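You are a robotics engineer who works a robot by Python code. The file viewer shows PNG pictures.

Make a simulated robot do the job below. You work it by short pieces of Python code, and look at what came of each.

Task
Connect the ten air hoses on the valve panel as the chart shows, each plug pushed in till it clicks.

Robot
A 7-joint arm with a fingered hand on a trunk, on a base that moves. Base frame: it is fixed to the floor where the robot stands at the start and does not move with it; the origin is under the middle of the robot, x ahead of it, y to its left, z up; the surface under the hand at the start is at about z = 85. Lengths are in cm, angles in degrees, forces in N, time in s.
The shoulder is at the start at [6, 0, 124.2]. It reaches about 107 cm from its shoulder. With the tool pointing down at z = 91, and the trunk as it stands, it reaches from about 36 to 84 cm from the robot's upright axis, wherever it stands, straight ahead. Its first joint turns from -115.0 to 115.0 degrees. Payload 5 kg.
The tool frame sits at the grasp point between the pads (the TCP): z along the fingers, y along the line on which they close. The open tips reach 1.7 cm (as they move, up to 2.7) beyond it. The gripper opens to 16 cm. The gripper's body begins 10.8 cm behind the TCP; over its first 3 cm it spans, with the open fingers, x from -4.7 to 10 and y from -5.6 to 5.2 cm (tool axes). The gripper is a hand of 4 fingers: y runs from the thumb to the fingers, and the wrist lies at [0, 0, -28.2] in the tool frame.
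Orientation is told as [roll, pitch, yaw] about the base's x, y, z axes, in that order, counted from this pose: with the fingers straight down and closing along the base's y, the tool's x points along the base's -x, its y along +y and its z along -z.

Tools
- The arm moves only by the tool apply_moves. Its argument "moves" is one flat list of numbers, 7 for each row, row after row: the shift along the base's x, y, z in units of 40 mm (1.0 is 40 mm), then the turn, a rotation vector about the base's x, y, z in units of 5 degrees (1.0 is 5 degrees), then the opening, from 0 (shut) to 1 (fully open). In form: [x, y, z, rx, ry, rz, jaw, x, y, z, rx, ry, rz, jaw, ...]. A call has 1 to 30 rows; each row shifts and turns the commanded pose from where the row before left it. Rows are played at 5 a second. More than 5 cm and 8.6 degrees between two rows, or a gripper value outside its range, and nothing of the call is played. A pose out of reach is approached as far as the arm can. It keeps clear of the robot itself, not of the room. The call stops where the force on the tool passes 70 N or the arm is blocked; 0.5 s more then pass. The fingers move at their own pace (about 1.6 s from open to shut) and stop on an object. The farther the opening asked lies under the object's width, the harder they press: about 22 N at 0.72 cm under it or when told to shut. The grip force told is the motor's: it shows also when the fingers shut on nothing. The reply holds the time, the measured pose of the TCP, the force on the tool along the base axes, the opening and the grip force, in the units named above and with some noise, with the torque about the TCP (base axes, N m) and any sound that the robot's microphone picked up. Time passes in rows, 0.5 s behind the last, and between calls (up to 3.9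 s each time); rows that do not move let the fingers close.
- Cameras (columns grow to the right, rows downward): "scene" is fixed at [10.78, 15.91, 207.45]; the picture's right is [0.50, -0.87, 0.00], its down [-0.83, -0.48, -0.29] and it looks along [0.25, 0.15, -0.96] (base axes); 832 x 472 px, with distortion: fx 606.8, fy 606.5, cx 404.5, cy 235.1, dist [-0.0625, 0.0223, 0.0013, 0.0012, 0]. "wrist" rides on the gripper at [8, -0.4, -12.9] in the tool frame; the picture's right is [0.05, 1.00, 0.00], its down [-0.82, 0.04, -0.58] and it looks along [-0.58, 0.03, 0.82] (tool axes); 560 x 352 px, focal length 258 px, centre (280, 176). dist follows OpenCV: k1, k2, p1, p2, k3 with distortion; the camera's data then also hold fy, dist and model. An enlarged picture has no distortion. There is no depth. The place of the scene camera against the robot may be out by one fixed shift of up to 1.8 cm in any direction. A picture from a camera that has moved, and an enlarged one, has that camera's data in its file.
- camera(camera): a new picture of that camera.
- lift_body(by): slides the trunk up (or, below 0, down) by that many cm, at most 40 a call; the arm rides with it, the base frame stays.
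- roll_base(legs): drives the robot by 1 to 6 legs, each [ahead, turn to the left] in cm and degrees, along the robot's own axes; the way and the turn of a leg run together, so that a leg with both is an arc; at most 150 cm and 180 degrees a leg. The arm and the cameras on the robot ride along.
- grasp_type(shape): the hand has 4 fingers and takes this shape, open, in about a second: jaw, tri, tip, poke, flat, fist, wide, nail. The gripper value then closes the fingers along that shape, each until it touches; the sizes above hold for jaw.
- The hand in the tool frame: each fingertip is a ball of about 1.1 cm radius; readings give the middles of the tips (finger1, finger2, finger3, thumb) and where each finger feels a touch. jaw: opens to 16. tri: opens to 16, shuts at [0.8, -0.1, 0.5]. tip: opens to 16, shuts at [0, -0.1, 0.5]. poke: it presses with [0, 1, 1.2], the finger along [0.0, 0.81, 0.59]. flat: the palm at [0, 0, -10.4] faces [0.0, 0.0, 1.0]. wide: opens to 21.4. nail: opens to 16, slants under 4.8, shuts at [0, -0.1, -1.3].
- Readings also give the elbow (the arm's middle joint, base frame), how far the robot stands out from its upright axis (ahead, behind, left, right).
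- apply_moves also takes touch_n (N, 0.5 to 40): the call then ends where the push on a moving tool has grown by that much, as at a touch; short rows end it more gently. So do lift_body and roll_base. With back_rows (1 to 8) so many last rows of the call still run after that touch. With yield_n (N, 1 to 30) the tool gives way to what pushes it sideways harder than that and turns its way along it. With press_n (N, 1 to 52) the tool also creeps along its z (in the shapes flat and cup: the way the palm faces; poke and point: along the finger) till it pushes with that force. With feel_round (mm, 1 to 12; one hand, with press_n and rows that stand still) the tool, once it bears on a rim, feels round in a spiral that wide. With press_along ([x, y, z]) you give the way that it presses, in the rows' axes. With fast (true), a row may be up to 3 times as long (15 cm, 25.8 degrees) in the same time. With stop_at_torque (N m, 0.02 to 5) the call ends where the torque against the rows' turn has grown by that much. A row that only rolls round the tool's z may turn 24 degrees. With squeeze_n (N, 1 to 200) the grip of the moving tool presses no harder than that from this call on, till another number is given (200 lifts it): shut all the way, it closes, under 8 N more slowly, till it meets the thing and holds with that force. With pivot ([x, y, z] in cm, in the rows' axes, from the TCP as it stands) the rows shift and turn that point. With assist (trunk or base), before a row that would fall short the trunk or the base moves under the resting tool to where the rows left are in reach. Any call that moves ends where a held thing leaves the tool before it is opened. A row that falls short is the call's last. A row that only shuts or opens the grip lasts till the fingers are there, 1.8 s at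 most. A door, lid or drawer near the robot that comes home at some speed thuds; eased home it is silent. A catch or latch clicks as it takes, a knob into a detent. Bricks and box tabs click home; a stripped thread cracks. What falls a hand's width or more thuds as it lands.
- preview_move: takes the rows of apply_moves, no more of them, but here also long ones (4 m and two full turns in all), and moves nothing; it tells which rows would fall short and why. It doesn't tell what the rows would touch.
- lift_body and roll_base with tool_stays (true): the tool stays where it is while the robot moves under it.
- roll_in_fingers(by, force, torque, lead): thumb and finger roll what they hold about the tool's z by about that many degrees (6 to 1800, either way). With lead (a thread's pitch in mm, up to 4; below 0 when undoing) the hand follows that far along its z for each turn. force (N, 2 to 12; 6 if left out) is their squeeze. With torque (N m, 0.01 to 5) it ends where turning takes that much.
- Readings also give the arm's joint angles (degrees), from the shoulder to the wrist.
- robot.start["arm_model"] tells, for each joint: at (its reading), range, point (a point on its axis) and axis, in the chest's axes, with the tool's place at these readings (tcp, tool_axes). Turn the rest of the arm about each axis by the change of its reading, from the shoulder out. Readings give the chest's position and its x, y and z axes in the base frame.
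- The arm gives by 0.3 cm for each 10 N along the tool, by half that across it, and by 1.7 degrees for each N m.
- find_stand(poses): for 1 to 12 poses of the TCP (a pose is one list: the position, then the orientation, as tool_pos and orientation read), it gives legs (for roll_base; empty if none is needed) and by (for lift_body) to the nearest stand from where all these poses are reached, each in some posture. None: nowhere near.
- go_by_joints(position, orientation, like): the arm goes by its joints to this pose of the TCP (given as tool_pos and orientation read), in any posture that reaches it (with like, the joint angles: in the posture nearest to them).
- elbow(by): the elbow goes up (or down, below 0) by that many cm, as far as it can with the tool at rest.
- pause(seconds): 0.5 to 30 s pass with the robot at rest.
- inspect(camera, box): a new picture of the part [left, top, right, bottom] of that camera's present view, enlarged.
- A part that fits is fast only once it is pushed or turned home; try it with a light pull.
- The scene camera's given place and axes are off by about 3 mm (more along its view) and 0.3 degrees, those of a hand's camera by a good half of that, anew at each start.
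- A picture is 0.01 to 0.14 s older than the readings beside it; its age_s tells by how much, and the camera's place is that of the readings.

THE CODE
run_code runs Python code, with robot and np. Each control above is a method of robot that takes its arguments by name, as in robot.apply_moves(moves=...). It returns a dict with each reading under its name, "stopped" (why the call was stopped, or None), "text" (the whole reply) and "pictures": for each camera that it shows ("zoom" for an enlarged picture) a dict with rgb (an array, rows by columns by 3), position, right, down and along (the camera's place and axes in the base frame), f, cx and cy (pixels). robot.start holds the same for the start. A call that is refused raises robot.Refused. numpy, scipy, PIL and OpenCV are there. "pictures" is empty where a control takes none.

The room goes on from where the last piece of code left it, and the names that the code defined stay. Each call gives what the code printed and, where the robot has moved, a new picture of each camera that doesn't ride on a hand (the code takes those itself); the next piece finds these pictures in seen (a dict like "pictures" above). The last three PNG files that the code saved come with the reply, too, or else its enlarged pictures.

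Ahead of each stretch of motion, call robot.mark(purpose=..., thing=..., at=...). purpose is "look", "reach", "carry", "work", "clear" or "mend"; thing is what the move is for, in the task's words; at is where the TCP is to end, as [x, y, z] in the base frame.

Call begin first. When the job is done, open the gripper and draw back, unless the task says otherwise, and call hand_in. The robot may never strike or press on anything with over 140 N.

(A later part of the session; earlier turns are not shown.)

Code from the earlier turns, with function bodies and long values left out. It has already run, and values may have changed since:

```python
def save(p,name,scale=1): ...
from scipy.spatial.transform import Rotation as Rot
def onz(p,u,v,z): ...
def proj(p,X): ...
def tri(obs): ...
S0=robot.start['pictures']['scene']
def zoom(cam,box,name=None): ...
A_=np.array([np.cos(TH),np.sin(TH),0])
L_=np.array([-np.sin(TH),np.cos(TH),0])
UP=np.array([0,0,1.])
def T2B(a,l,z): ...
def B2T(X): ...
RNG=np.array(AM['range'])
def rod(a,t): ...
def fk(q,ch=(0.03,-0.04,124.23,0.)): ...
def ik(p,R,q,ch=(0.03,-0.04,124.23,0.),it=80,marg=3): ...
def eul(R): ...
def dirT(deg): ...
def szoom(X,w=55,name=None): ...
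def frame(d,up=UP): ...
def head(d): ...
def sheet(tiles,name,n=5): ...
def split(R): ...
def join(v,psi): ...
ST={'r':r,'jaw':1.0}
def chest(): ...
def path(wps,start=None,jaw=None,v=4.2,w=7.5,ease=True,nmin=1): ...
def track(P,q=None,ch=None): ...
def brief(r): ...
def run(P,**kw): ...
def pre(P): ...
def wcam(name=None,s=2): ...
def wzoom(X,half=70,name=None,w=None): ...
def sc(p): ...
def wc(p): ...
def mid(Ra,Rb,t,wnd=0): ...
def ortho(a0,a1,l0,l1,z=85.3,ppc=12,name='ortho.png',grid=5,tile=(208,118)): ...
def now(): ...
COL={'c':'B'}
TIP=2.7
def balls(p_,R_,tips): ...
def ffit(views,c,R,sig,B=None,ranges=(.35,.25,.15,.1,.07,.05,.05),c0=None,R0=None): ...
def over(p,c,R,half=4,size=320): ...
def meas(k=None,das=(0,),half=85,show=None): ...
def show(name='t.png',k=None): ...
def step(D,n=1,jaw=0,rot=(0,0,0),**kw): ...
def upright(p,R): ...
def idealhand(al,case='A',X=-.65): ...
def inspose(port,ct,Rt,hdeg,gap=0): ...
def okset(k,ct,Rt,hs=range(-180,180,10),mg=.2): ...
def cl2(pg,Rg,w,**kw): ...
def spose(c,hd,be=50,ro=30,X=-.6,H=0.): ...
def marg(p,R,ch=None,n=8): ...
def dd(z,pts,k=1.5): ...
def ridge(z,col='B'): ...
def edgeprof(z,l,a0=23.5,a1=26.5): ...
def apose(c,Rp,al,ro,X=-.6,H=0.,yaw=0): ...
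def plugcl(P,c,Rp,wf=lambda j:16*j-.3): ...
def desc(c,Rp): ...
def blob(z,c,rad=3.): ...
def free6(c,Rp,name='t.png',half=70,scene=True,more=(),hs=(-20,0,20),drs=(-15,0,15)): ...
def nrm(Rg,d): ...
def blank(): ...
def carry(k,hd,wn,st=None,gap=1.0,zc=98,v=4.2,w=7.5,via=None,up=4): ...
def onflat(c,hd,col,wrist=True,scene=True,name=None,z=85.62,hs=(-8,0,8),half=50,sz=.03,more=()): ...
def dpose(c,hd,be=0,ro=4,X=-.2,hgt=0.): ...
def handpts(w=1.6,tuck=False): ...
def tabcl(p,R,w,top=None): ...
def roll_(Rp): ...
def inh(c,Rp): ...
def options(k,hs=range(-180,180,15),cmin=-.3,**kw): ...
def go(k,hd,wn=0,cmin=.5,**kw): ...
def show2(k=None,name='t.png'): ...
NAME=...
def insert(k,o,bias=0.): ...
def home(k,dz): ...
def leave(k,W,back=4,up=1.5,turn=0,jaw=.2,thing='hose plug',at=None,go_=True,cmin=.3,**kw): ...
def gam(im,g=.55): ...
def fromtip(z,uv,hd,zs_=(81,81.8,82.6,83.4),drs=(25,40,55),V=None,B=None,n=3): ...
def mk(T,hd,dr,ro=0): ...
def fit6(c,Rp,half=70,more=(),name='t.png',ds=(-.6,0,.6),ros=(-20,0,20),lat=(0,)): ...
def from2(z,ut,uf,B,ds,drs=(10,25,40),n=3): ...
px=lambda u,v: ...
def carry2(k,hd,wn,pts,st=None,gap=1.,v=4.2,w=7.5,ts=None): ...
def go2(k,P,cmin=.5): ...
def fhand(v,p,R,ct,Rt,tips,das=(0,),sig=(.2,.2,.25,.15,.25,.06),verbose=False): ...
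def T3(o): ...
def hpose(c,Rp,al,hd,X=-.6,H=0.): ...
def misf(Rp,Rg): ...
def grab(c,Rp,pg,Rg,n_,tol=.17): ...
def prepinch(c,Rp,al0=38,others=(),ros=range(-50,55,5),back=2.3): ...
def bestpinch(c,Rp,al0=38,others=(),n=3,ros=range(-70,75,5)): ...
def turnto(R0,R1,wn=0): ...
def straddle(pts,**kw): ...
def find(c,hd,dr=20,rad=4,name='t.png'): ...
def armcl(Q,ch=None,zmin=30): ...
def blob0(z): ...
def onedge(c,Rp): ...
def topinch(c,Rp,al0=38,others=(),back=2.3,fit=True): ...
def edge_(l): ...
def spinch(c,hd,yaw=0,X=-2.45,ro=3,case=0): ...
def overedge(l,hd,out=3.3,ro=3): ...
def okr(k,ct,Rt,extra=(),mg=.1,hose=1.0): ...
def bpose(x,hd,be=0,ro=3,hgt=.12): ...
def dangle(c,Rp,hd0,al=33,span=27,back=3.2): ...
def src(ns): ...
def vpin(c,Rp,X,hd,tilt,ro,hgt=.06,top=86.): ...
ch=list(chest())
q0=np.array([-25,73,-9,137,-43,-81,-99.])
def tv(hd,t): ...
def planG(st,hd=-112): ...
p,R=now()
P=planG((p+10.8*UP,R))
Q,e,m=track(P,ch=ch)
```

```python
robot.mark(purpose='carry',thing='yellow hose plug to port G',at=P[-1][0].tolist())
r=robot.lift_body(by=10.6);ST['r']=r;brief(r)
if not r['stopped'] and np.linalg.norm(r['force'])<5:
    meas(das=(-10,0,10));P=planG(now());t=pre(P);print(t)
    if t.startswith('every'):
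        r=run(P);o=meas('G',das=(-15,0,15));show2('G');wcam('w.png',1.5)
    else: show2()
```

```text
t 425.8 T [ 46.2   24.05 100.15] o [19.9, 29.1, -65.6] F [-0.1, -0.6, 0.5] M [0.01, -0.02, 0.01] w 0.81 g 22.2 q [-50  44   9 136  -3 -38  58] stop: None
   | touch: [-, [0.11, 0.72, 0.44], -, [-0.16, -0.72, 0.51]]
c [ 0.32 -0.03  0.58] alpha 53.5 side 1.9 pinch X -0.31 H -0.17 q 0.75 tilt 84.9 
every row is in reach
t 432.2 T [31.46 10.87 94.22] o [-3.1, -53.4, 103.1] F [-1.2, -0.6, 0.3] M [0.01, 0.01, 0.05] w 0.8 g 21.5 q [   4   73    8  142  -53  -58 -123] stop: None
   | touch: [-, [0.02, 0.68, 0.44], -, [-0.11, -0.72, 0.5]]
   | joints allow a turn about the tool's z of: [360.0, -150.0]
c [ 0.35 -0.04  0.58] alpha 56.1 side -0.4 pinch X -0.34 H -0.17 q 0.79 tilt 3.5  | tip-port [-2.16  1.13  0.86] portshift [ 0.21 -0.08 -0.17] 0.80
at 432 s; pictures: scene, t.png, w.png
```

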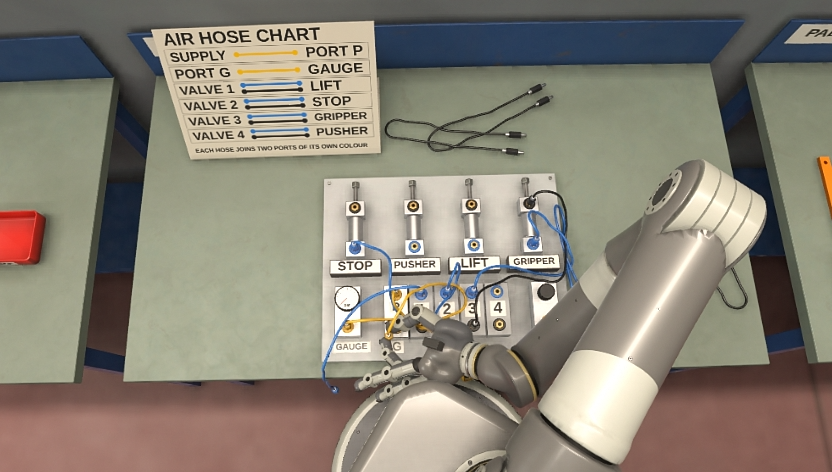

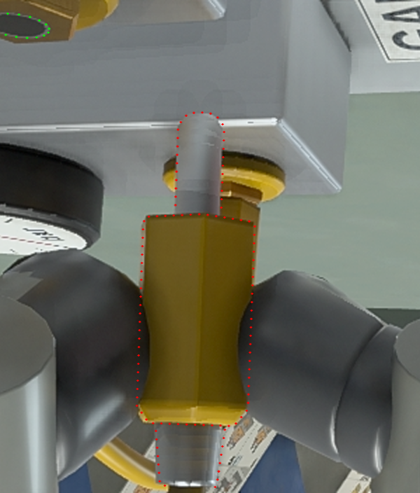

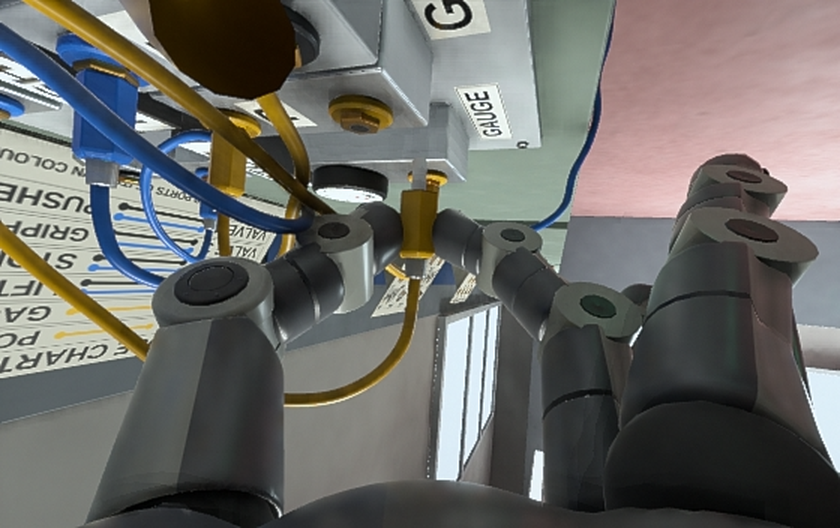

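```python
def hover(k,o,gap=.45,n=3):
    p,R,tip,ax=o;v=np.cross(ax,-UP);Q=Rot.from_rotvec(v/max(1e-9,np.linalg.norm(v))*np.arcsin(np.linalg.norm(v))*.7).as_matrix();R1=Q@R
    p1=ST['port']+gap*UP-Q@(tip-p);P=path([(p1,R1,0)],start=(p,R),jaw=0,v=1.,nmin=2);t=pre(P)
    if not t.startswith('every'): print(t);return None
    run(P,touch_n=8);return meas(k,das=(-6,0,6))
o=hover('G',o);show2('G')
z=ST['z'];u,v=proj(z,o[2]);save(z['rgb'][max(0,int(v)-70):int(v)+70,int(u)-100:int(u)+100],'z.png',4)
```

```text
t 433.7 T [33.78  9.73 93.78] o [-0.8, -55.2, 101.6] F [-3.0, 1.6, 0.7] M [0.0, 0.02, 0.08] w 0.79 g 22.6 q [   4   73    8  137  -61  -56 -114] stop: None
   | touch: [-, [0.01, 0.69, 0.52], -, [-0.08, -0.59, 0.43]]
   | joints allow a turn about the tool's z of: [360.0, -150.0]
c [ 0.34 -0.04  0.6 ] alpha 55.9 side -0.5 pinch X -0.34 H -0.16 q 0.84 tilt 1.2  | tip-port [ 0.   -0.07  0.5 ] portshift [ 0.13 -0.04 -0.07] 0.51
at 434 s; pictures: scene, t.png, z.png
```

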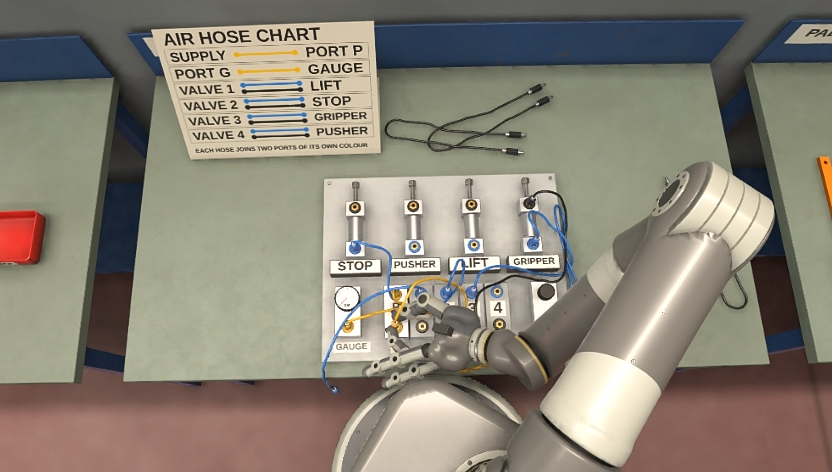

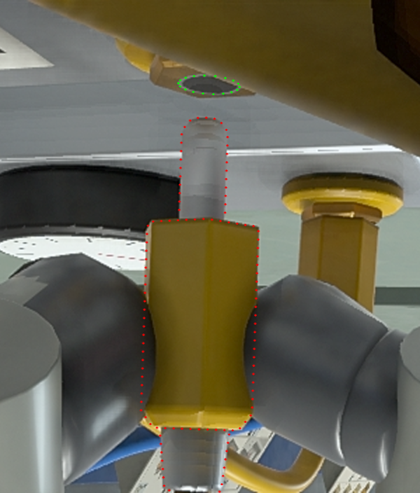

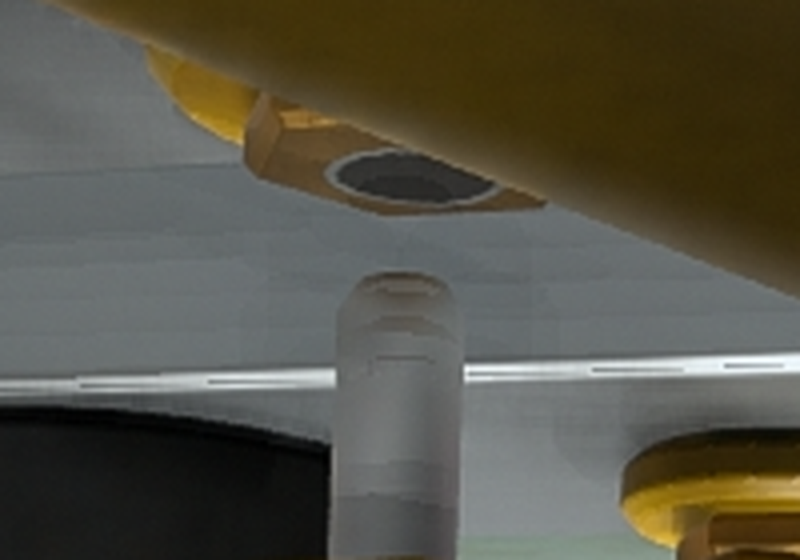

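```python
print(insert('G',o,0.))
```

```text
enter depth 0.56 F [-0.1, 0.0, -1.6] stopped in row 4: the force on
push F [1.3, -1.7, 15.9] snap True None ['heard: snap']
pull F [-1.4, -2.1, -8.4]
c [ 0.46 -0.03  0.47] alpha 53.7 side 0.2 pinch X -0.35 H -0.33 q 0.50 tilt 1.4  | tip-port [ 0.1  -0.12 -1.39] portshift [ 0.06 -0.02 -0.02] 0.00
True
at 438 s; pictures: scene, t.png
```

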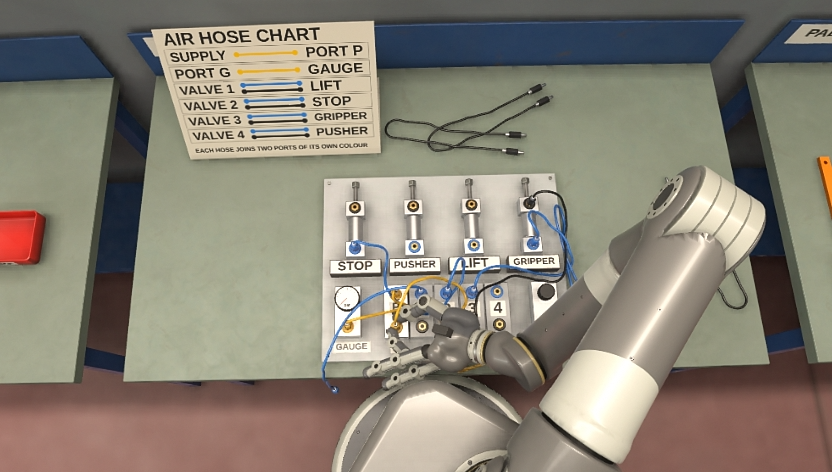

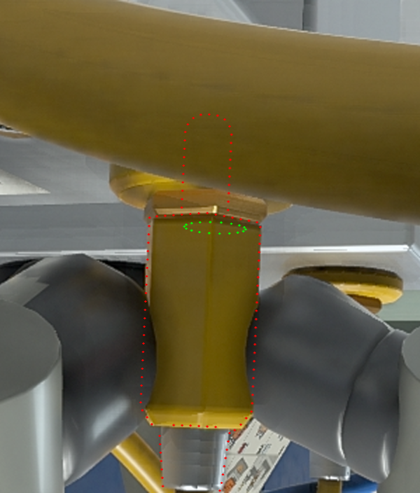

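```python
COL['c']='B'
s=sc(zoom('scene',[300,365,370,405]));save(s,'s.png',1)
u,v=blob(s,onz(sc(S0),334,389,62),4);print(u,v,[B2T(onz(s,u,v,zz)) for zz in (55,62,70)])
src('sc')
```

```text
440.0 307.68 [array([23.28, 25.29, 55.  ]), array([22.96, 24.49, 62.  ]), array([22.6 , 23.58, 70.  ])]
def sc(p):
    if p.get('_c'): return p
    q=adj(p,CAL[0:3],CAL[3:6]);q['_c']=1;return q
at 438 s; pictures: s.png
```

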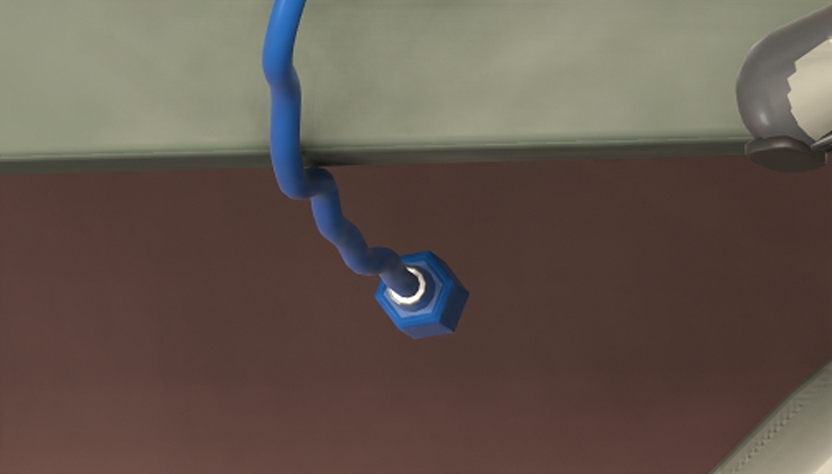

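```python
p,R=now();v0,q0=split(R)
cB,RB=mk((23,24.8,62.5),-60,85);pg,Rg,n_=hpose(cB,RB,33,158);v1,q1=split(Rg);dq=(q1-q0+180)%360-180;print(dq,B2T(pg))
f=lambda t,v:join(v,q0+dq*t)
W=[(p+T2B(-1.4,-2.6,1.),f(0,v0*.95),.2),(T2B(29,9,97.5),f(.08,tv(-85,36)),.2),(T2B(26,20,101),f(.35,tv(-60,12)),.2),(T2B(17,30,96),f(.8,tv(120,14)),.2),(T2B(14.5,30,80),f(1,tv(140,30)),.2),(pg+7*n_+3*UP,Rg,.2)]
P=path(W,jaw=.2,v=4.5,w=8);Q,e,m=track(P);print(len(P),round(e,2),m.round(),Q[-1].round(),armcl(Q[::3]));print([cl2(p,R,2.9,skip=['G'])[0][:2] for p,R,j in P[::2]]);print(pre(P));blank()
```

```text
-90.0068014078243 [22.78 25.11 63.46]
25 0.73 [  2.  54. 125.   1.  61. 104.  59.] [-110.  101.   16.   86. -103.   60.   82.] [12. 21. 28. 32. 31. 28. 21. 17.]
[(0.3, '1b'), (2.0, '1b'), (3.9, '1b'), (6.8, 'b1'), (6.0, 'GA'), (6.6, 'GA'), (9.6, 'GA'), (12.8, 'T'), (10.3, 'T'), (4.6, 'T'), (2.6, 'T'), (2.5, 'T'), (1.5, 'T')]
would fall short: row 6, 7, 8, 9, 10, 11, 12, 13, 14, 15, 16, 17, 18, 19 (row 6: joint 4 at its end (1 is at the shoulder); short by 0.6 cm and 2.0 degrees; the last pose is in reach with the trunk moved by -5.0 cm; with assist the robot looks for a place from which the rows are in reach)
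at 438 s; pictures: scene, t.png
```

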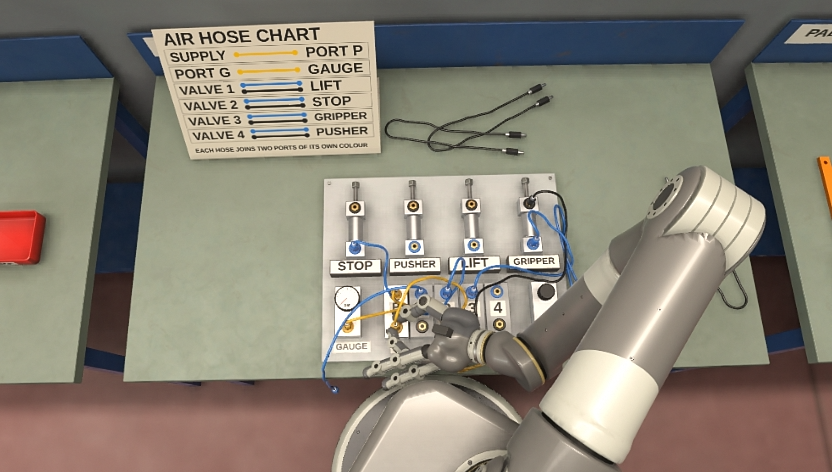

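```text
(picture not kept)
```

```python
def wd(P,ch=None):
    ch=chest() if ch is None else ch;S=np.array([ch[0]+6*np.cos(np.radians(ch[3])),ch[1]+6*np.sin(np.radians(ch[3])),ch[2]]);return [round(float(np.linalg.norm(p-28.2*R[:,2]-S))) for p,R,j in P]
W=[(p+T2B(-1.2,-2.6,1.),f(0,v0*.97),.2),(T2B(31,8.5,97.5),f(.08,tv(-75,38)),.2),(T2B(31,21,103),f(.35,tv(-35,12)),.2),(T2B(19,33,97),f(.8,tv(105,14)),.2),(T2B(14.5,32,81),f(1,tv(135,30)),.2),(pg+7*n_+3*UP,Rg,.2)]
P=path(W,jaw=.2,v=4.5,w=8);Q,e,m=track(P);print(len(P),round(e,2),m.round(),Q[-1].round(),armcl(Q[::3]));print(wd(P));print([cl2(p,R,2.9,skip=['G'])[0][:2] for p,R,j in P[::2]]);print(pre(P));print(pre(P+path([(pg,Rg,.2)],start=P[-1][:2],jaw=.2)[1:]));blank()
```

```text
26 10.07 [  1.  53. 124.   8.   1. 106.   1.] [-111.   92.   -5.  103. -163.   14.  171.] [12. 20. 27. 33. 33. 29. 21. 10.  4.]
[37, 36, 35, 35, 35, 36, 35, 35, 35, 36, 37, 38, 39, 40, 41, 43, 45, 47, 48, 50, 53, 56, 58, 60, 62, 63]
[(0.3, '1b'), (1.6, '1b'), (2.1, '1b'), (3.6, '1b'), (5.7, 'P'), (5.2, 'GA'), (6.2, 'GA'), (10.2, 'GA'), (11.6, 'T'), (6.9, 'T'), (2.0, 'T'), (2.8, 'T'), (2.0, 'T')]
would fall short: row 25 (row 25: the arm would meet the robot's body; short by 1.9 cm and 2.0 degrees; the last pose is in reach with the trunk moved by -5.0 cm; with assist the robot looks for a place from which the rows are in reach)
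would fall short: row 25, 27 (row 25: the arm would meet the robot's body; short by 1.9 cm and 2.0 degrees; the last pose is in reach with the trunk moved by -5.0 cm; with assist the robot looks for a place from which the rows are in reach)
at 438 s; pictures: scene, t.png
```

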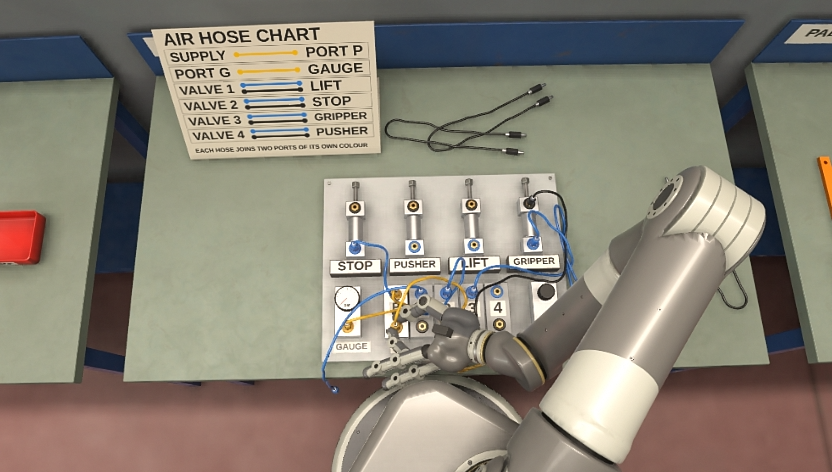

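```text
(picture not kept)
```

```python
W=W[:4]+[(T2B(14.5,32,82),f(1,tv(140,30)),.2)]
P=path(W,jaw=.2,v=4.5,w=8);t=pre(P);print(t)
if t.startswith('every'):
    robot.mark(purpose='clear',thing='hose plug in port G',at=W[1][0].tolist());step([0,0,-.1],1,.2)
    P=path(W,jaw=.2,v=4.5,w=8);run(P[:7])
    robot.mark(purpose='reach',thing='dangling blue hose plug',at=pg.tolist());r=run(P[6:]);w=wcam('w.png',1.6)
    print(B2T(np.array(r['elbow'])))
```

```text
would fall short: row 21 (row 21: the arm would meet the robot's body; short by 2.0 cm and 3.0 degrees; another posture of the arm reaches the last pose; with assist the robot looks for a place from which the rows are in reach)
at 438 s; pictures: scene
```

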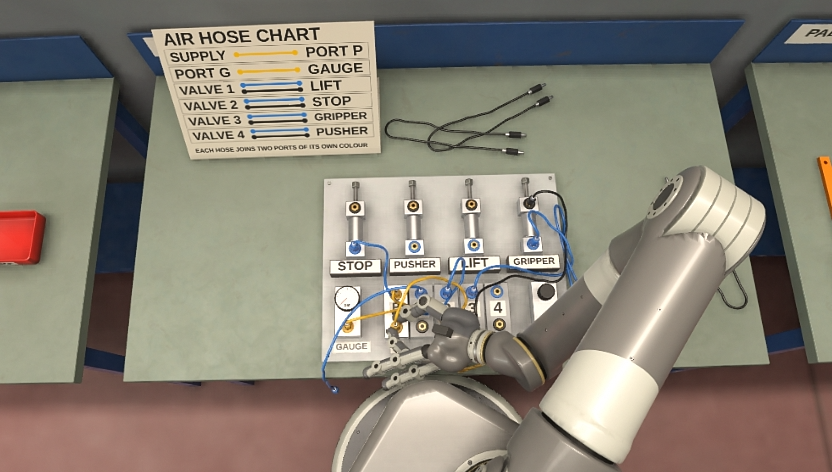

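```python
pg,Rg,n_=hpose(cB,RB,33,153)
W=W[:3]+[(T2B(21,31,101),f(.8,tv(100,14)),.2),(T2B(15,30,97),Rg,.2)]
P=path(W,jaw=.2,v=4.5,w=8);t=pre(P);print(t,len(P),[round(tabcl(P[-1][0]-d*UP,Rg,2.9),1) for d in (0,10,20,30)],[cl2(p,R,2.9,skip=['G'])[0][:2] for p,R,j in P[::2]])
if t.startswith('every'):
    robot.mark(purpose='clear',thing='hose plug in port G',at=W[1][0].tolist());step([0,0,-.1],1,.2)
    P=path(W,jaw=.2,v=4.5,w=8);run(P[:7])
    robot.mark(purpose='reach',thing='dangling blue hose plug',at=pg.tolist());r=run(P[6:]);w=wcam('w.png',1.6)
    print(B2T(np.array(r['elbow'])))
```

```text
would fall short: row 23 (row 23: the arm would meet the robot's body; short by 0.7 cm and 3.0 degrees; another posture of the arm reaches the last pose; with assist the robot looks for a place from which the rows are in reach) 24 [np.float64(11.7), np.float64(4.0), np.float64(1.4), np.float64(1.4)] [(0.3, '1b'), (1.6, '1b'), (2.0, '1b'), (3.5, '1b'), (5.5, 'P'), (5.1, 'GA'), (6.0, 'GA'), (8.7, 'GA'), (12.7, 'GA'), (13.2, 'T'), (12.4, 'T'), (12.0, 'T')]
at 438 s; pictures: scene
```

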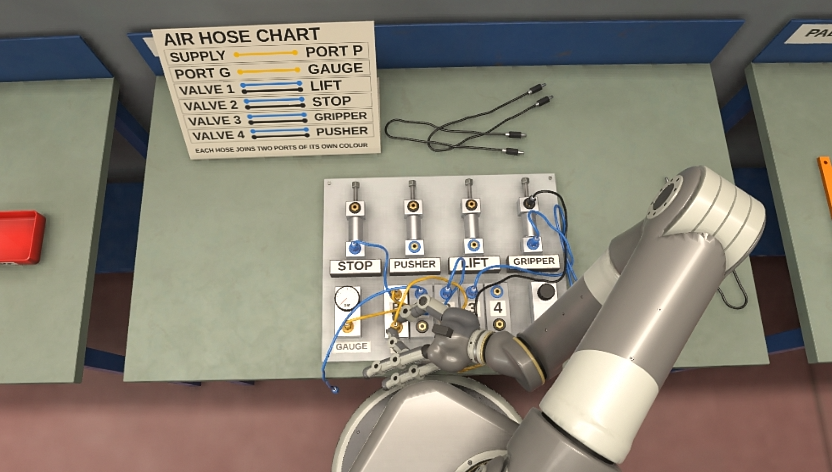

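```python
for hd,al in ((153,33),(140,33),(128,33),(140,28)):
  for dz in (25,33):
    pg,Rg,n_=hpose(cB,RB,al,hd);v1,q1=split(Rg);dq=(q1-q0+180)%360-180
    W2=W[:3]+[(T2B(16,31,100),f(1,tv(110,14)),.2),(pg+4*n_+dz*UP,Rg,.2),(pg+dz*UP,Rg,.2)]
    P=path(W2,jaw=.2,v=4.5,w=8);print(hd,al,dz,len(P),pre(P)[:150])
print(robot.find_stand(poses=[[*pg.tolist(),*eul(Rg)]]));blank()
```

```text
153 33 25 26 would fall short: row 23 (row 23: the arm would meet the robot's body; short by 0.9 cm and 2.0 degrees; another posture of the arm reaches the last po
153 33 33 26 would fall short: row 23 (row 23: the arm would meet the robot's body; short by 0.8 cm and 3.0 degrees; another posture of the arm reaches the last po
140 33 25 28 every row is in reach
140 33 33 27 every row is in reach
128 33 25 29 every row is in reach
128 33 33 29 every row is in reach
140 28 25 27 every row is in reach
140 28 33 27 every row is in reach
{'stopped': None, 'text': 'legs: []\nby: -20.0', 'legs': [], 'by': -20.0, 'pictures': {}}
at 438 s; pictures: scene, t.png
```

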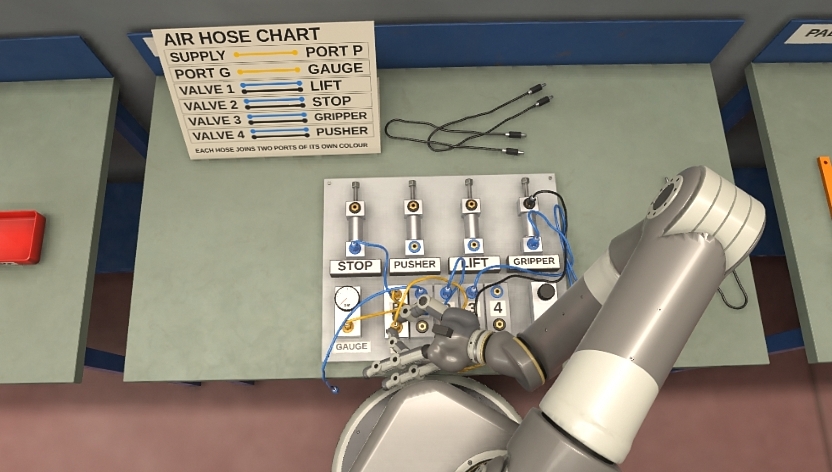

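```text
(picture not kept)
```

```python
pg,Rg,n_=hpose(cB,RB,33,140);v1,q1=split(Rg);dq=(q1-q0+180)%360-180
Rm=join(tv(115,16),q1+33);W2=W[:2]+[(T2B(30,20,102),f(.35,tv(-35,12)),.2),(T2B(17.5,30,99),Rm,.2)]
P=path(W2,jaw=.2,v=4.5,w=8);t=pre(P);print(t,len(P),[round(tabcl(P[-1][0]-d*UP,Rm,2.9),1) for d in (0,10,20,33)],[cl2(p,R,2.9,skip=['G'])[0][:2] for p,R,j in P[::2]])
if t.startswith('every'):
    robot.mark(purpose='clear',thing='hose plug in port G',at=W[1][0].tolist());step([0,0,-.1],1,.2)
    P=path(W2,jaw=.2,v=4.5,w=8);run(P[:7])
    robot.mark(purpose='reach',thing='dangling blue hose plug',at=pg.tolist());r=run(P[6:]);w=wcam('w.png',1.6)
    print(B2T(np.array(r['elbow'])))
```

```text
every row is in reach 19 [np.float64(12.2), np.float64(2.9), np.float64(1.6), np.float64(1.6)] [(0.3, '1b'), (1.6, '1b'), (2.1, '1b'), (3.5, '1b'), (5.2, 'P'), (4.7, 'GA'), (5.2, 'GA'), (7.9, 'GA'), (12.6, 'GA'), (12.3, 'T')]
t 439.9 T [30.78  8.85 97.84] o [28.2, -23.9, 85.5] F [0.3, 0.3, -0.6] M [0.01, 0.0, 0.02] w 3.43 g 0.2 q [ -19   50    5  138 -100  -35  -44] stop: None
   | joints allow a turn about the tool's z of: [210.0, -170.0]
t 442.2 T [ 24.26  25.4  101.03] o [-5.5, 3.2, 41.6] F [0.1, -0.7, 0.0] M [0.0, 0.02, 0.02] w 3.39 g 0.1 q [-106   37  -18  133 -144  -23  116] stop: None
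   | out of reach, approached as far as the arm can: row 9 (row 9: the arm would meet the robot's body; short by 0.6 cm and 2.0 degrees)
   | joints allow a turn about the tool's z of: [0.0, -300.0]
[ 13.31  22.09 166.18]
at 442 s; pictures: scene, w.png
```

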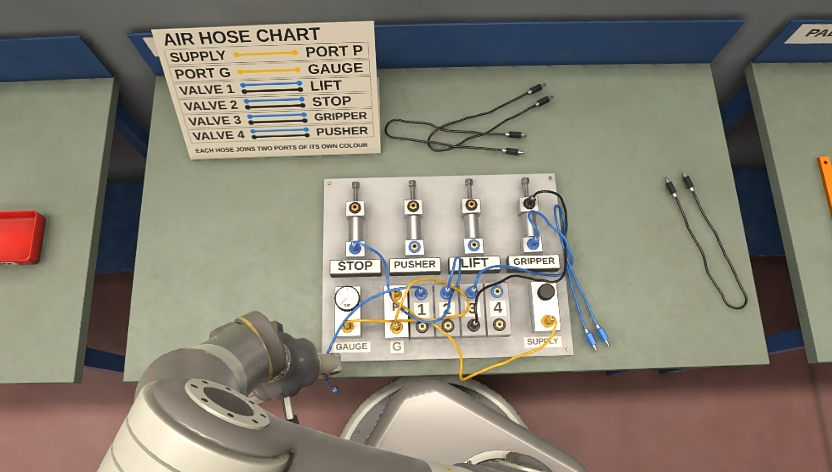

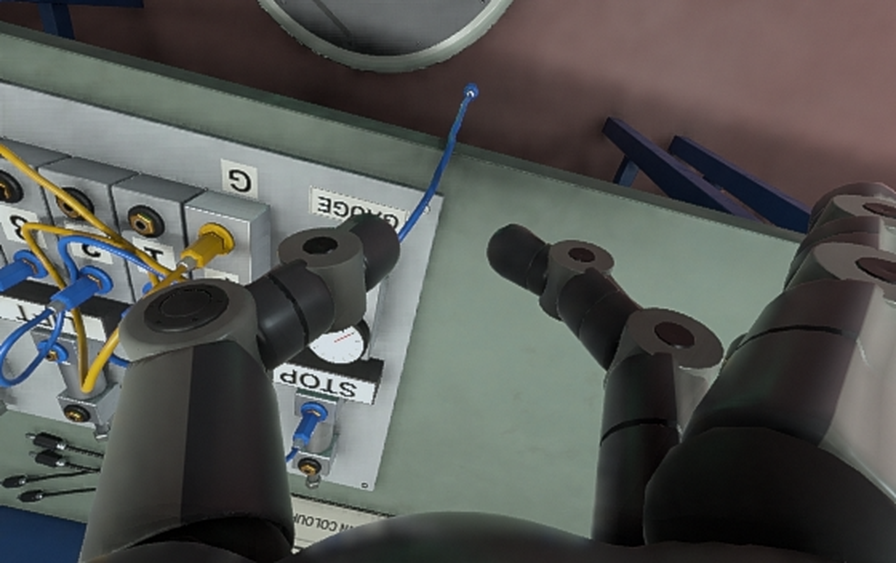

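```python
ortho(20,68,-36,30,z=90,ppc=16,name='o.png')
w=wc(w);z=wc(wzoom(T2B(23,24.8,62.5),25));save(z,'z.png',1)
s=szoom(T2B(23,24.8,62.5),30)
ub,vb=blob(z,onz(w,471/1.6,92/1.6,62),2);us,vs=blob(s,T2B(23,24.6,62),2);print(ub,vb,us,vs)
X=tri([(z,ub,vb),(s,us,vs)]);print(X,B2T(T3([(z,ub,vb),(s,us,vs)])))
p,R=now();print(head(R[:,0]),B2T(w['position']))
```

```text
257.15294117647056 184.4470588235294 445.54285714285714 249.11428571428573
(array([ 6.94, 32.96, 61.34]), [array([-0.5, -1.9]), array([-0.9, -1.6])]) [23.05 24.56 61.34]
-169.7481705598379 [ 16.79  25.02 114.51]
at 442 s; pictures: o.png, z.png
```

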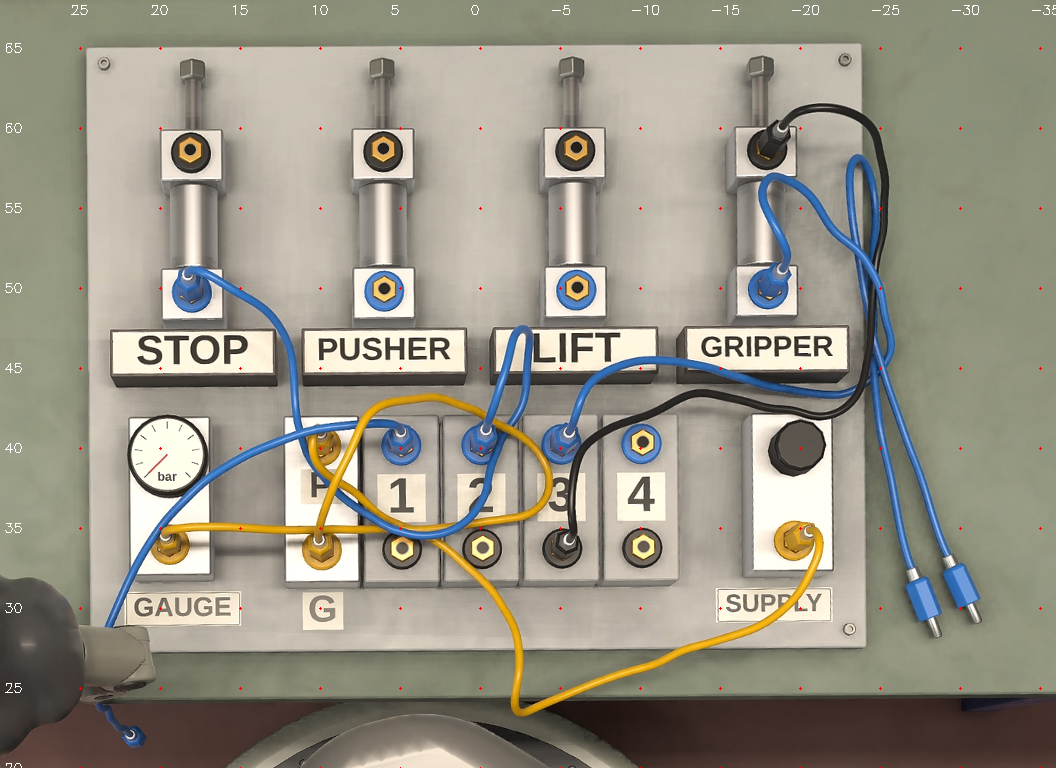

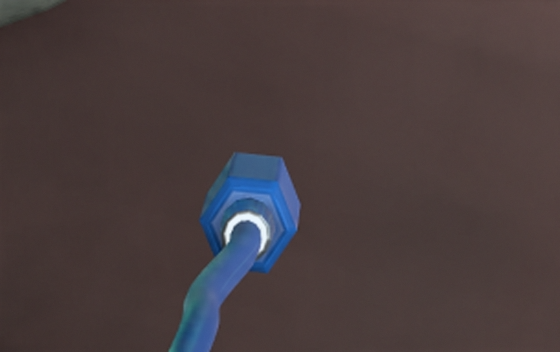

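```python
V0=[z,s];cB=T2B(23.05,24.56,61.3)
robot.mark(purpose='reach',thing='dangling blue hose plug',at=cB.tolist())
r=robot.roll_base(legs=[[0,22]]);ST['r']=r;brief(r);print(r['text'].split('robot x')[1])
p,R=now();print(B2T(p),B2T(p-np.array(r['tool_pos'])),tabcl(p-33*UP,R,3.4))
if not r['stopped'] and tabcl(p-33*UP,R,3.4)>2:
    r=robot.lift_body(by=-31);ST['r']=r;brief(r)
w=wcam('w.png',1.6)
```

```text
t 444.5 T [ 12.92  32.61 101.08] o [-5.4, 3.3, 63.5] F [0.1, -0.8, 0.3] M [-0.01, 0.0, -0.01] w 3.39 g 0.1 q [-102   37  -15  133 -150  -22  120] stop: None
, y, heading: [0.11, 0.12, 21.9]
stands out: [30.2, 30.2, 47.4, 34.5]
chest position: [-0.11, 0.08, 137.97]
chest axes: [[0.9275, 0.3739, -0.0003], [-0.3739, 0.9275, -0.0002], [0.0002, 0.0003, 1.0]]
[ 12.93  32.53 101.  ] [ 0.   -0.09 -0.08] 5.551702004264625
t 448.8 T [13.05 32.58 70.06] o [-5.4, 3.3, 63.5] F [-0.2, -0.4, -0.6] M [0.01, -0.02, -0.01] w 3.39 g 0.1 q [-102   37  -14  133 -150  -21  120] stop: None
at 449 s; pictures: scene, w.png
```

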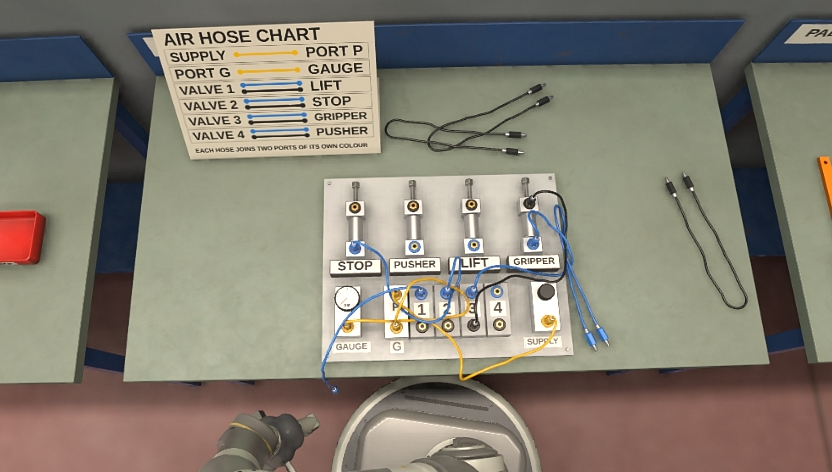

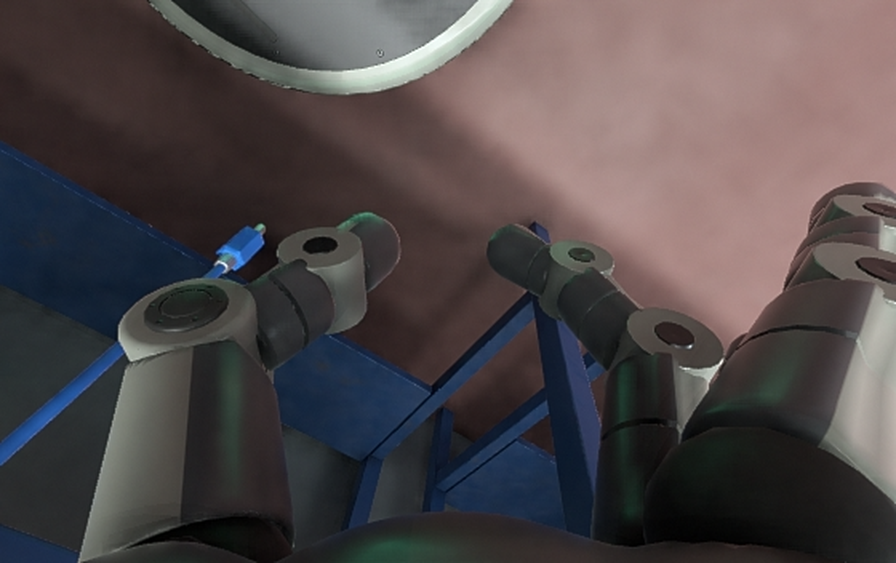

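```python
z3=wc(wzoom(cB,40));p,R=now();B=balls(p,R,ST['r']['fingertips'])
res=[ffit([z3,V0[0]],cB+dz*UP,frame(dirT(185)*.05-UP)@rod(np.array([1.,0,0]),np.radians(ro)),(1,1,1,.3,.3,.5),B,ranges=(.6,.45,.3,.2,.15,.1,.07,.05)) for ro in (0,20,40) for dz in (-.7,0,.7)]
res.sort(key=lambda o:-o[3]);c,Rp=res[0][:2];print(desc(c,Rp),res[0][2:]);sheet([over(v,c,Rp,4,300) for v in (z3,V0[0])],'t.png')
print([(h,round(misf(Rp,hpose(c,Rp,33,h)[1]))) for h in range(130,185,6)])
```

```text
[23.15 24.48 63.27] hd -151 droop 88 roll 21 (0.6068702290076335, 2.9418115615844727)
[(130, 28), (136, 22), (142, 16), (148, 10), (154, 4), (160, 2), (166, 8), (172, 14), (178, 20), (184, 26)]
at 449 s; pictures: t.png
```

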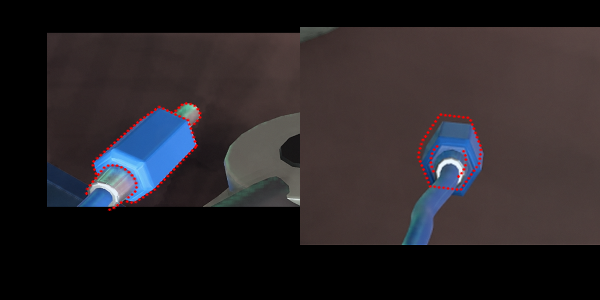

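```python
pg,Rg,n_=hpose(c,Rp,33,154);p0,R0=now()
P=path([(pg+3.4*n_,Rg,.18)],v=2.5);print([round(tabcl(p,R,2.6),1) for p,R,j in P[::2]])
H=handpts(2.6);X=pg+H[:,:3]@Rg.T;T=np.c_[X@A_,X[:,2]+H[:,3]];print('highest point under bench',T[T[:,0]+H[:,3]>24.6][:,1].max())
c,Rp,ok=dangle(c,Rp,154,33,span=3,back=3.4);print(ok)
```

```text
[np.float64(5.6), np.float64(5.7), np.float64(6.0), np.float64(2.8), np.float64(-1.0), np.float64(-1.2)]
highest point under bench 74.85715607627792
157 1 -1.4 would fall short: row 3, 4, 5, 6, 7, 8, 9, 10 (row 3: the arm would meet the robot's body; short by 1.2 cm and 7.0 degrees; another posture of the arm reaches the last pose; with assist the robot looks for a place from which the rows are in reach)
False
at 449 s; pictures: scene, t.png
```

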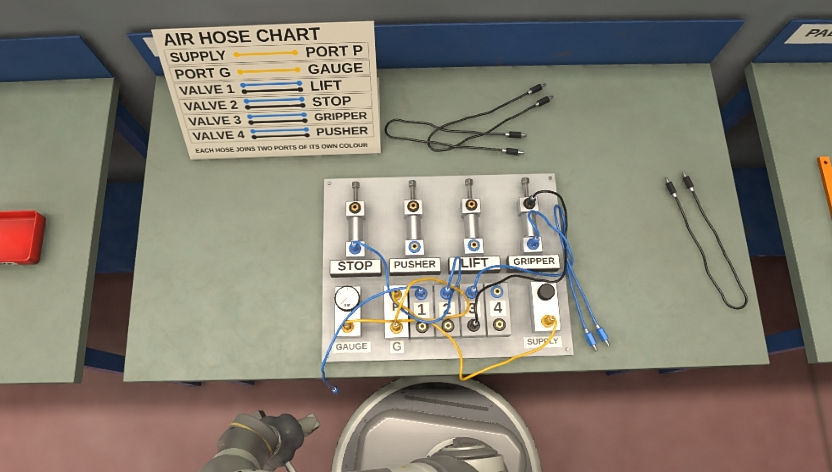

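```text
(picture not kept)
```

```python
q=np.array(ST['r']['joint angles']);ch=chest();print(q,ch,ST['r']['text'].split('elbow')[1][:120])
for q0 in ([-102,37,-14,133,-150,-21,120],[-90,45,0,130,0,45,0],[-70,50,30,130,-40,45,40],[-110,45,-20,130,30,45,-20],[-90,45,0,130,160,-45,-160]):
    qq,e=ik(pg,Rg,np.array(q0,float),ch,it=200);x,Rr,Pj,Ax=fk(qq,ch);print(qq.round(),round(e,2),B2T(Pj[3]).round())
P=path([(pg+3.4*n_,Rg,.18)],v=2.5);print(track(P)[0].round())
```

```text
[-102.3   37.1  -14.4  133.1 -150.3  -21.2  120.2] (-0.09, -0.02, 107.05, np.float64(21.893971246720692)) : [-8.3, 24.4, 135.4]
trunk travel left (down, up): [-67.8, 31.2]
robot x, y, heading: [0.11, 0.12, 21.8]
stands out: [3
[-106.   53.  -13.  133.  -71.   23.   83.] 0.0 [  3.  32. 127.]
[-109.   54.  -16.  133.  -65.   20.   79.] 0.01 [  1.  32. 127.]
[-101.   53.   -9.  133.  -77.   27.   85.] 0.01 [  5.  32. 127.]
[-109.   54.  -16.  133.  -65.   20.   79.] 0.01 [  1.  32. 127.]
[-109.   54.  -16.  133.  126.  -20.  -91.] 0.02 [  1.  32. 127.]
[[-106.   38.  -18.  133. -148.  -21.  122.]
 [-111.   40.  -22.  133. -147.  -20.  129.]
 [-112.   42.  -21.  134. -155.  -18.  144.]
 [-111.   43.  -20.  134. -163.  -17.  157.]
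 [-111.   45.  -21.  134. -163.  -15.  163.]
 [-111.   47.  -22.  133. -163.  -17.  171.]
 [-111.   48.  -22.  135. -162.  -10.  171.]
 [-111.   50.  -23.  136. -157.   -7.  171.]
 [-111.   52.  -23.  137. -153.   -2.  171.]
 [-111.   52.  -23.  138. -150.    1.  171.]]
at 449 s; pictures: none, as the robot has not moved
```

```python
pg,Rg,n_=hpose(c,Rp,33,156);pp=pg+4.5*n_
q1,e=ik(pp,Rg,np.array([-104,53,-12,133,-71,23,83.]),ch,it=200);print(q1.round(),e)
for t in np.linspace(0,1,11):
    x,Rr,Pj,Ax=fk(q+(q1-q)*t,ch);H=handpts(2.9);X=x+H[:,:3]@Rr.T;T=np.c_[X@A_,X@L_,X[:,2]]
    slab=(np.hypot(np.maximum(0,24.6-T[:,0]),np.maximum(0,np.maximum(79-T[:,2],T[:,2]-85)))-H[:,3]).min()
    hose=(np.hypot(np.linalg.norm(X[:,:2]-c[:2],axis=1),np.maximum(0,60-X[:,2]))-H[:,3]).min()
    print(B2T(x).round(1),round(slab,1),round(hose,1))
print(eul(Rg))
```

```text
[-107.   52.   -7.  132.  -68.   29.   81.] 0.0070231226380669835
[12.9 32.6 70.1] 5.6 6.4
[12.3 34.3 69. ] 6.4 7.9
[12.2 35.7 68. ] 6.9 8.9
[12.6 36.6 67.1] 7.1 9.5
[13.4 37.  66.3] 7.3 9.7
[14.4 36.9 65.6] 7.3 9.4
[15.6 36.  65. ] 7.2 8.8
[16.8 34.5 64.5] 6.8 7.7
[17.9 32.4 64.3] 6.4 6.3
[18.6 29.7 64.2] 6.3 4.4
[18.9 26.6 64.4] 6.3 4.1
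[ -2.06 -31.65   8.38]
at 449 s; pictures: none, as the robot has not moved
```

```python
robot.mark(purpose='reach',thing='dangling blue hose plug',at=pg.tolist())
r=robot.go_by_joints(position=pp.tolist(),orientation=[float(x) for x in eul(Rg)],like=q1.tolist());ST['r']=r;brief(r)
c,Rp=fit6(c,Rp,lat=(-.3,0,.3))
```

```text
t 451.7 T [19.   26.63 64.35] o [-1.9, -31.4, 8.2] F [-0.2, -0.5, -0.1] M [0.01, 0.02, 0.01] w 3.39 g 0.1 q [-101   52   -2  132  -76   34   84] stop: None
plug [23.08 24.6  63.26] hd -131 droop 88 roll -21 q 0.78 s 3.3 2nd [23.02 24.62 63.28]
at 452 s; pictures: scene, t.png
```

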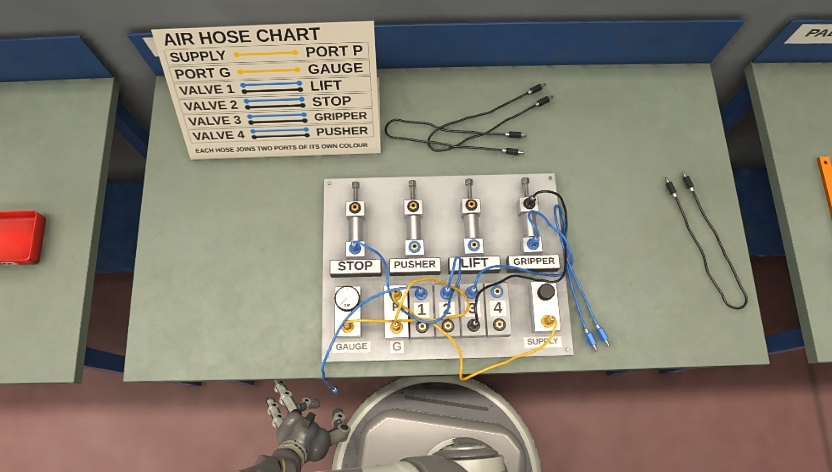

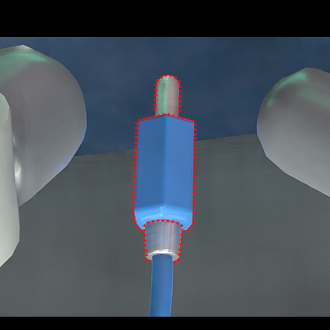

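```python
hd=min(range(145,170,2),key=lambda h:misf(Rp,hpose(c,Rp,33,h)[1])+.4*abs(h-156));pg,Rg,n_=hpose(c,Rp,33,hd);print(hd,misf(Rp,Rg),pre(path([(pg,Rg,.15)])))
print(grab(c,Rp,pg,Rg,n_));print(okr('LIb',ST['ct'],ST['Rt']))
```

```text
159 0.8822887073721972 every row is in reach
t 453.2 T [22.83 24.92 64.19] o [-2.3, -32.0, 11.6] F [-0.1, -0.6, 0.2] M [0.0, 0.0, 0.0] w 2.29 g 0.2 q [-96  52  -2 135 -90  33  91] stop: None
   | joints allow a turn about the tool's z of: [80.0, -260.0]
c [ 0.21 -0.2   0.99] alpha 32.5 side 0.3 pinch X -0.51 H 0.10 q 0.59 tilt 1.8 
w 1.0 g 21.7 ['touch: [-, [-0.03, 0.65, 0.52], -, [-0.03, -0.75, 0.32]]']
c [ 0.17 -0.18  0.99] alpha 33.7 side -2.6 pinch X -0.55 H 0.12 q 0.67 tilt 4.9 
True
-180..-160 -95..-95 -65..-40 0..20 30..70 90..175
at 454 s; pictures: scene, t.png
```

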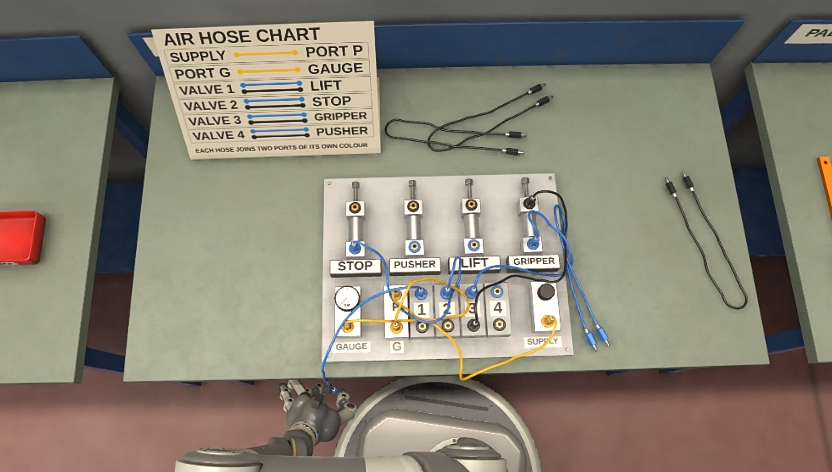

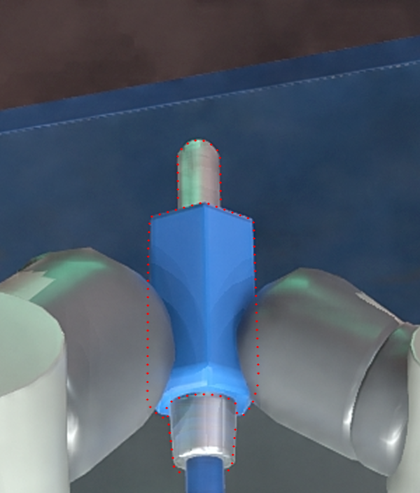

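```python
p,R=now();robot.mark(purpose='carry',thing='blue hose plug to port '+NAME['LIb'],at=inspose('LIb',ST['ct'],ST['Rt'],58,1)[0].tolist())
R1=join(split(R)[0]*.7,split(R)[1]);p1=T2B(14.8,30,70)
P=path([(p+T2B(-4.5,2.5,1.5),mid(R,R1,.5),0),(p1,R1,0)],jaw=0,v=3);t=pre(P);print(t,tabcl(p1,R1,1),tabcl(p1+15*UP,R1,1))
if t.startswith('every') and tabcl(p1+15*UP,R1,1)>.8:
    r=run(P);r=robot.lift_body(by=25);ST['r']=r;brief(r)
    for hd in (50,58,66):
        P=carry2('LIb',hd,0,[(22,34,104),(36,28,108),(46,10,106),(50,-3,101)],w=8);Q,e,m=track(P);print(hd,len(P),round(e,2),m.round(),min(cl2(p,R,1.4)[0] for p,R,j in P[2:]),pre(P)[:140])
w=wcam('w.png',1.4)
```

```text
every row is in reach 2.199461567606709 2.6589113207814496
t 456.0 T [14.75 29.99 70.05] o [-1.7, -23.0, 11.5] F [0.0, 0.1, -0.7] M [-0.02, 0.0, -0.01] w 0.98 g 22.6 q [-90  39  11 135 -72  37  71] stop: None
   | touch: [-, [-0.06, 0.72, 0.46], -, [0.03, -0.71, 0.41]]
   | joints allow a turn about the tool's z of: [100.0, -240.0]
t 459.6 T [14.95 29.93 94.96] o [-1.7, -23.0, 11.5] F [-0.5, -0.2, -0.2] M [0.06, 0.04, 0.03] w 0.98 g 22.3 q [-90  39  11 135 -72  37  71] stop: None
   | touch: [-, [-0.06, 0.66, 0.53], -, [0.01, -0.78, 0.4]]
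50 20 0.02 [ 27.  43. 125.  13.  95.  99. 105.] (2.5, 'GRk', [-3, 12, -1]) every row is in reach
58 20 0.02 [ 27.  44. 125.  13.  95. 102. 105.] (2.7, 'LIb', [1, -2, 2]) every row is in reach
66 20 0.02 [ 27.  44. 125.  13.  95. 105. 105.] (2.4, 'LIk', [3, 10, 0]) every row is in reach
at 460 s; pictures: scene, w.png
```

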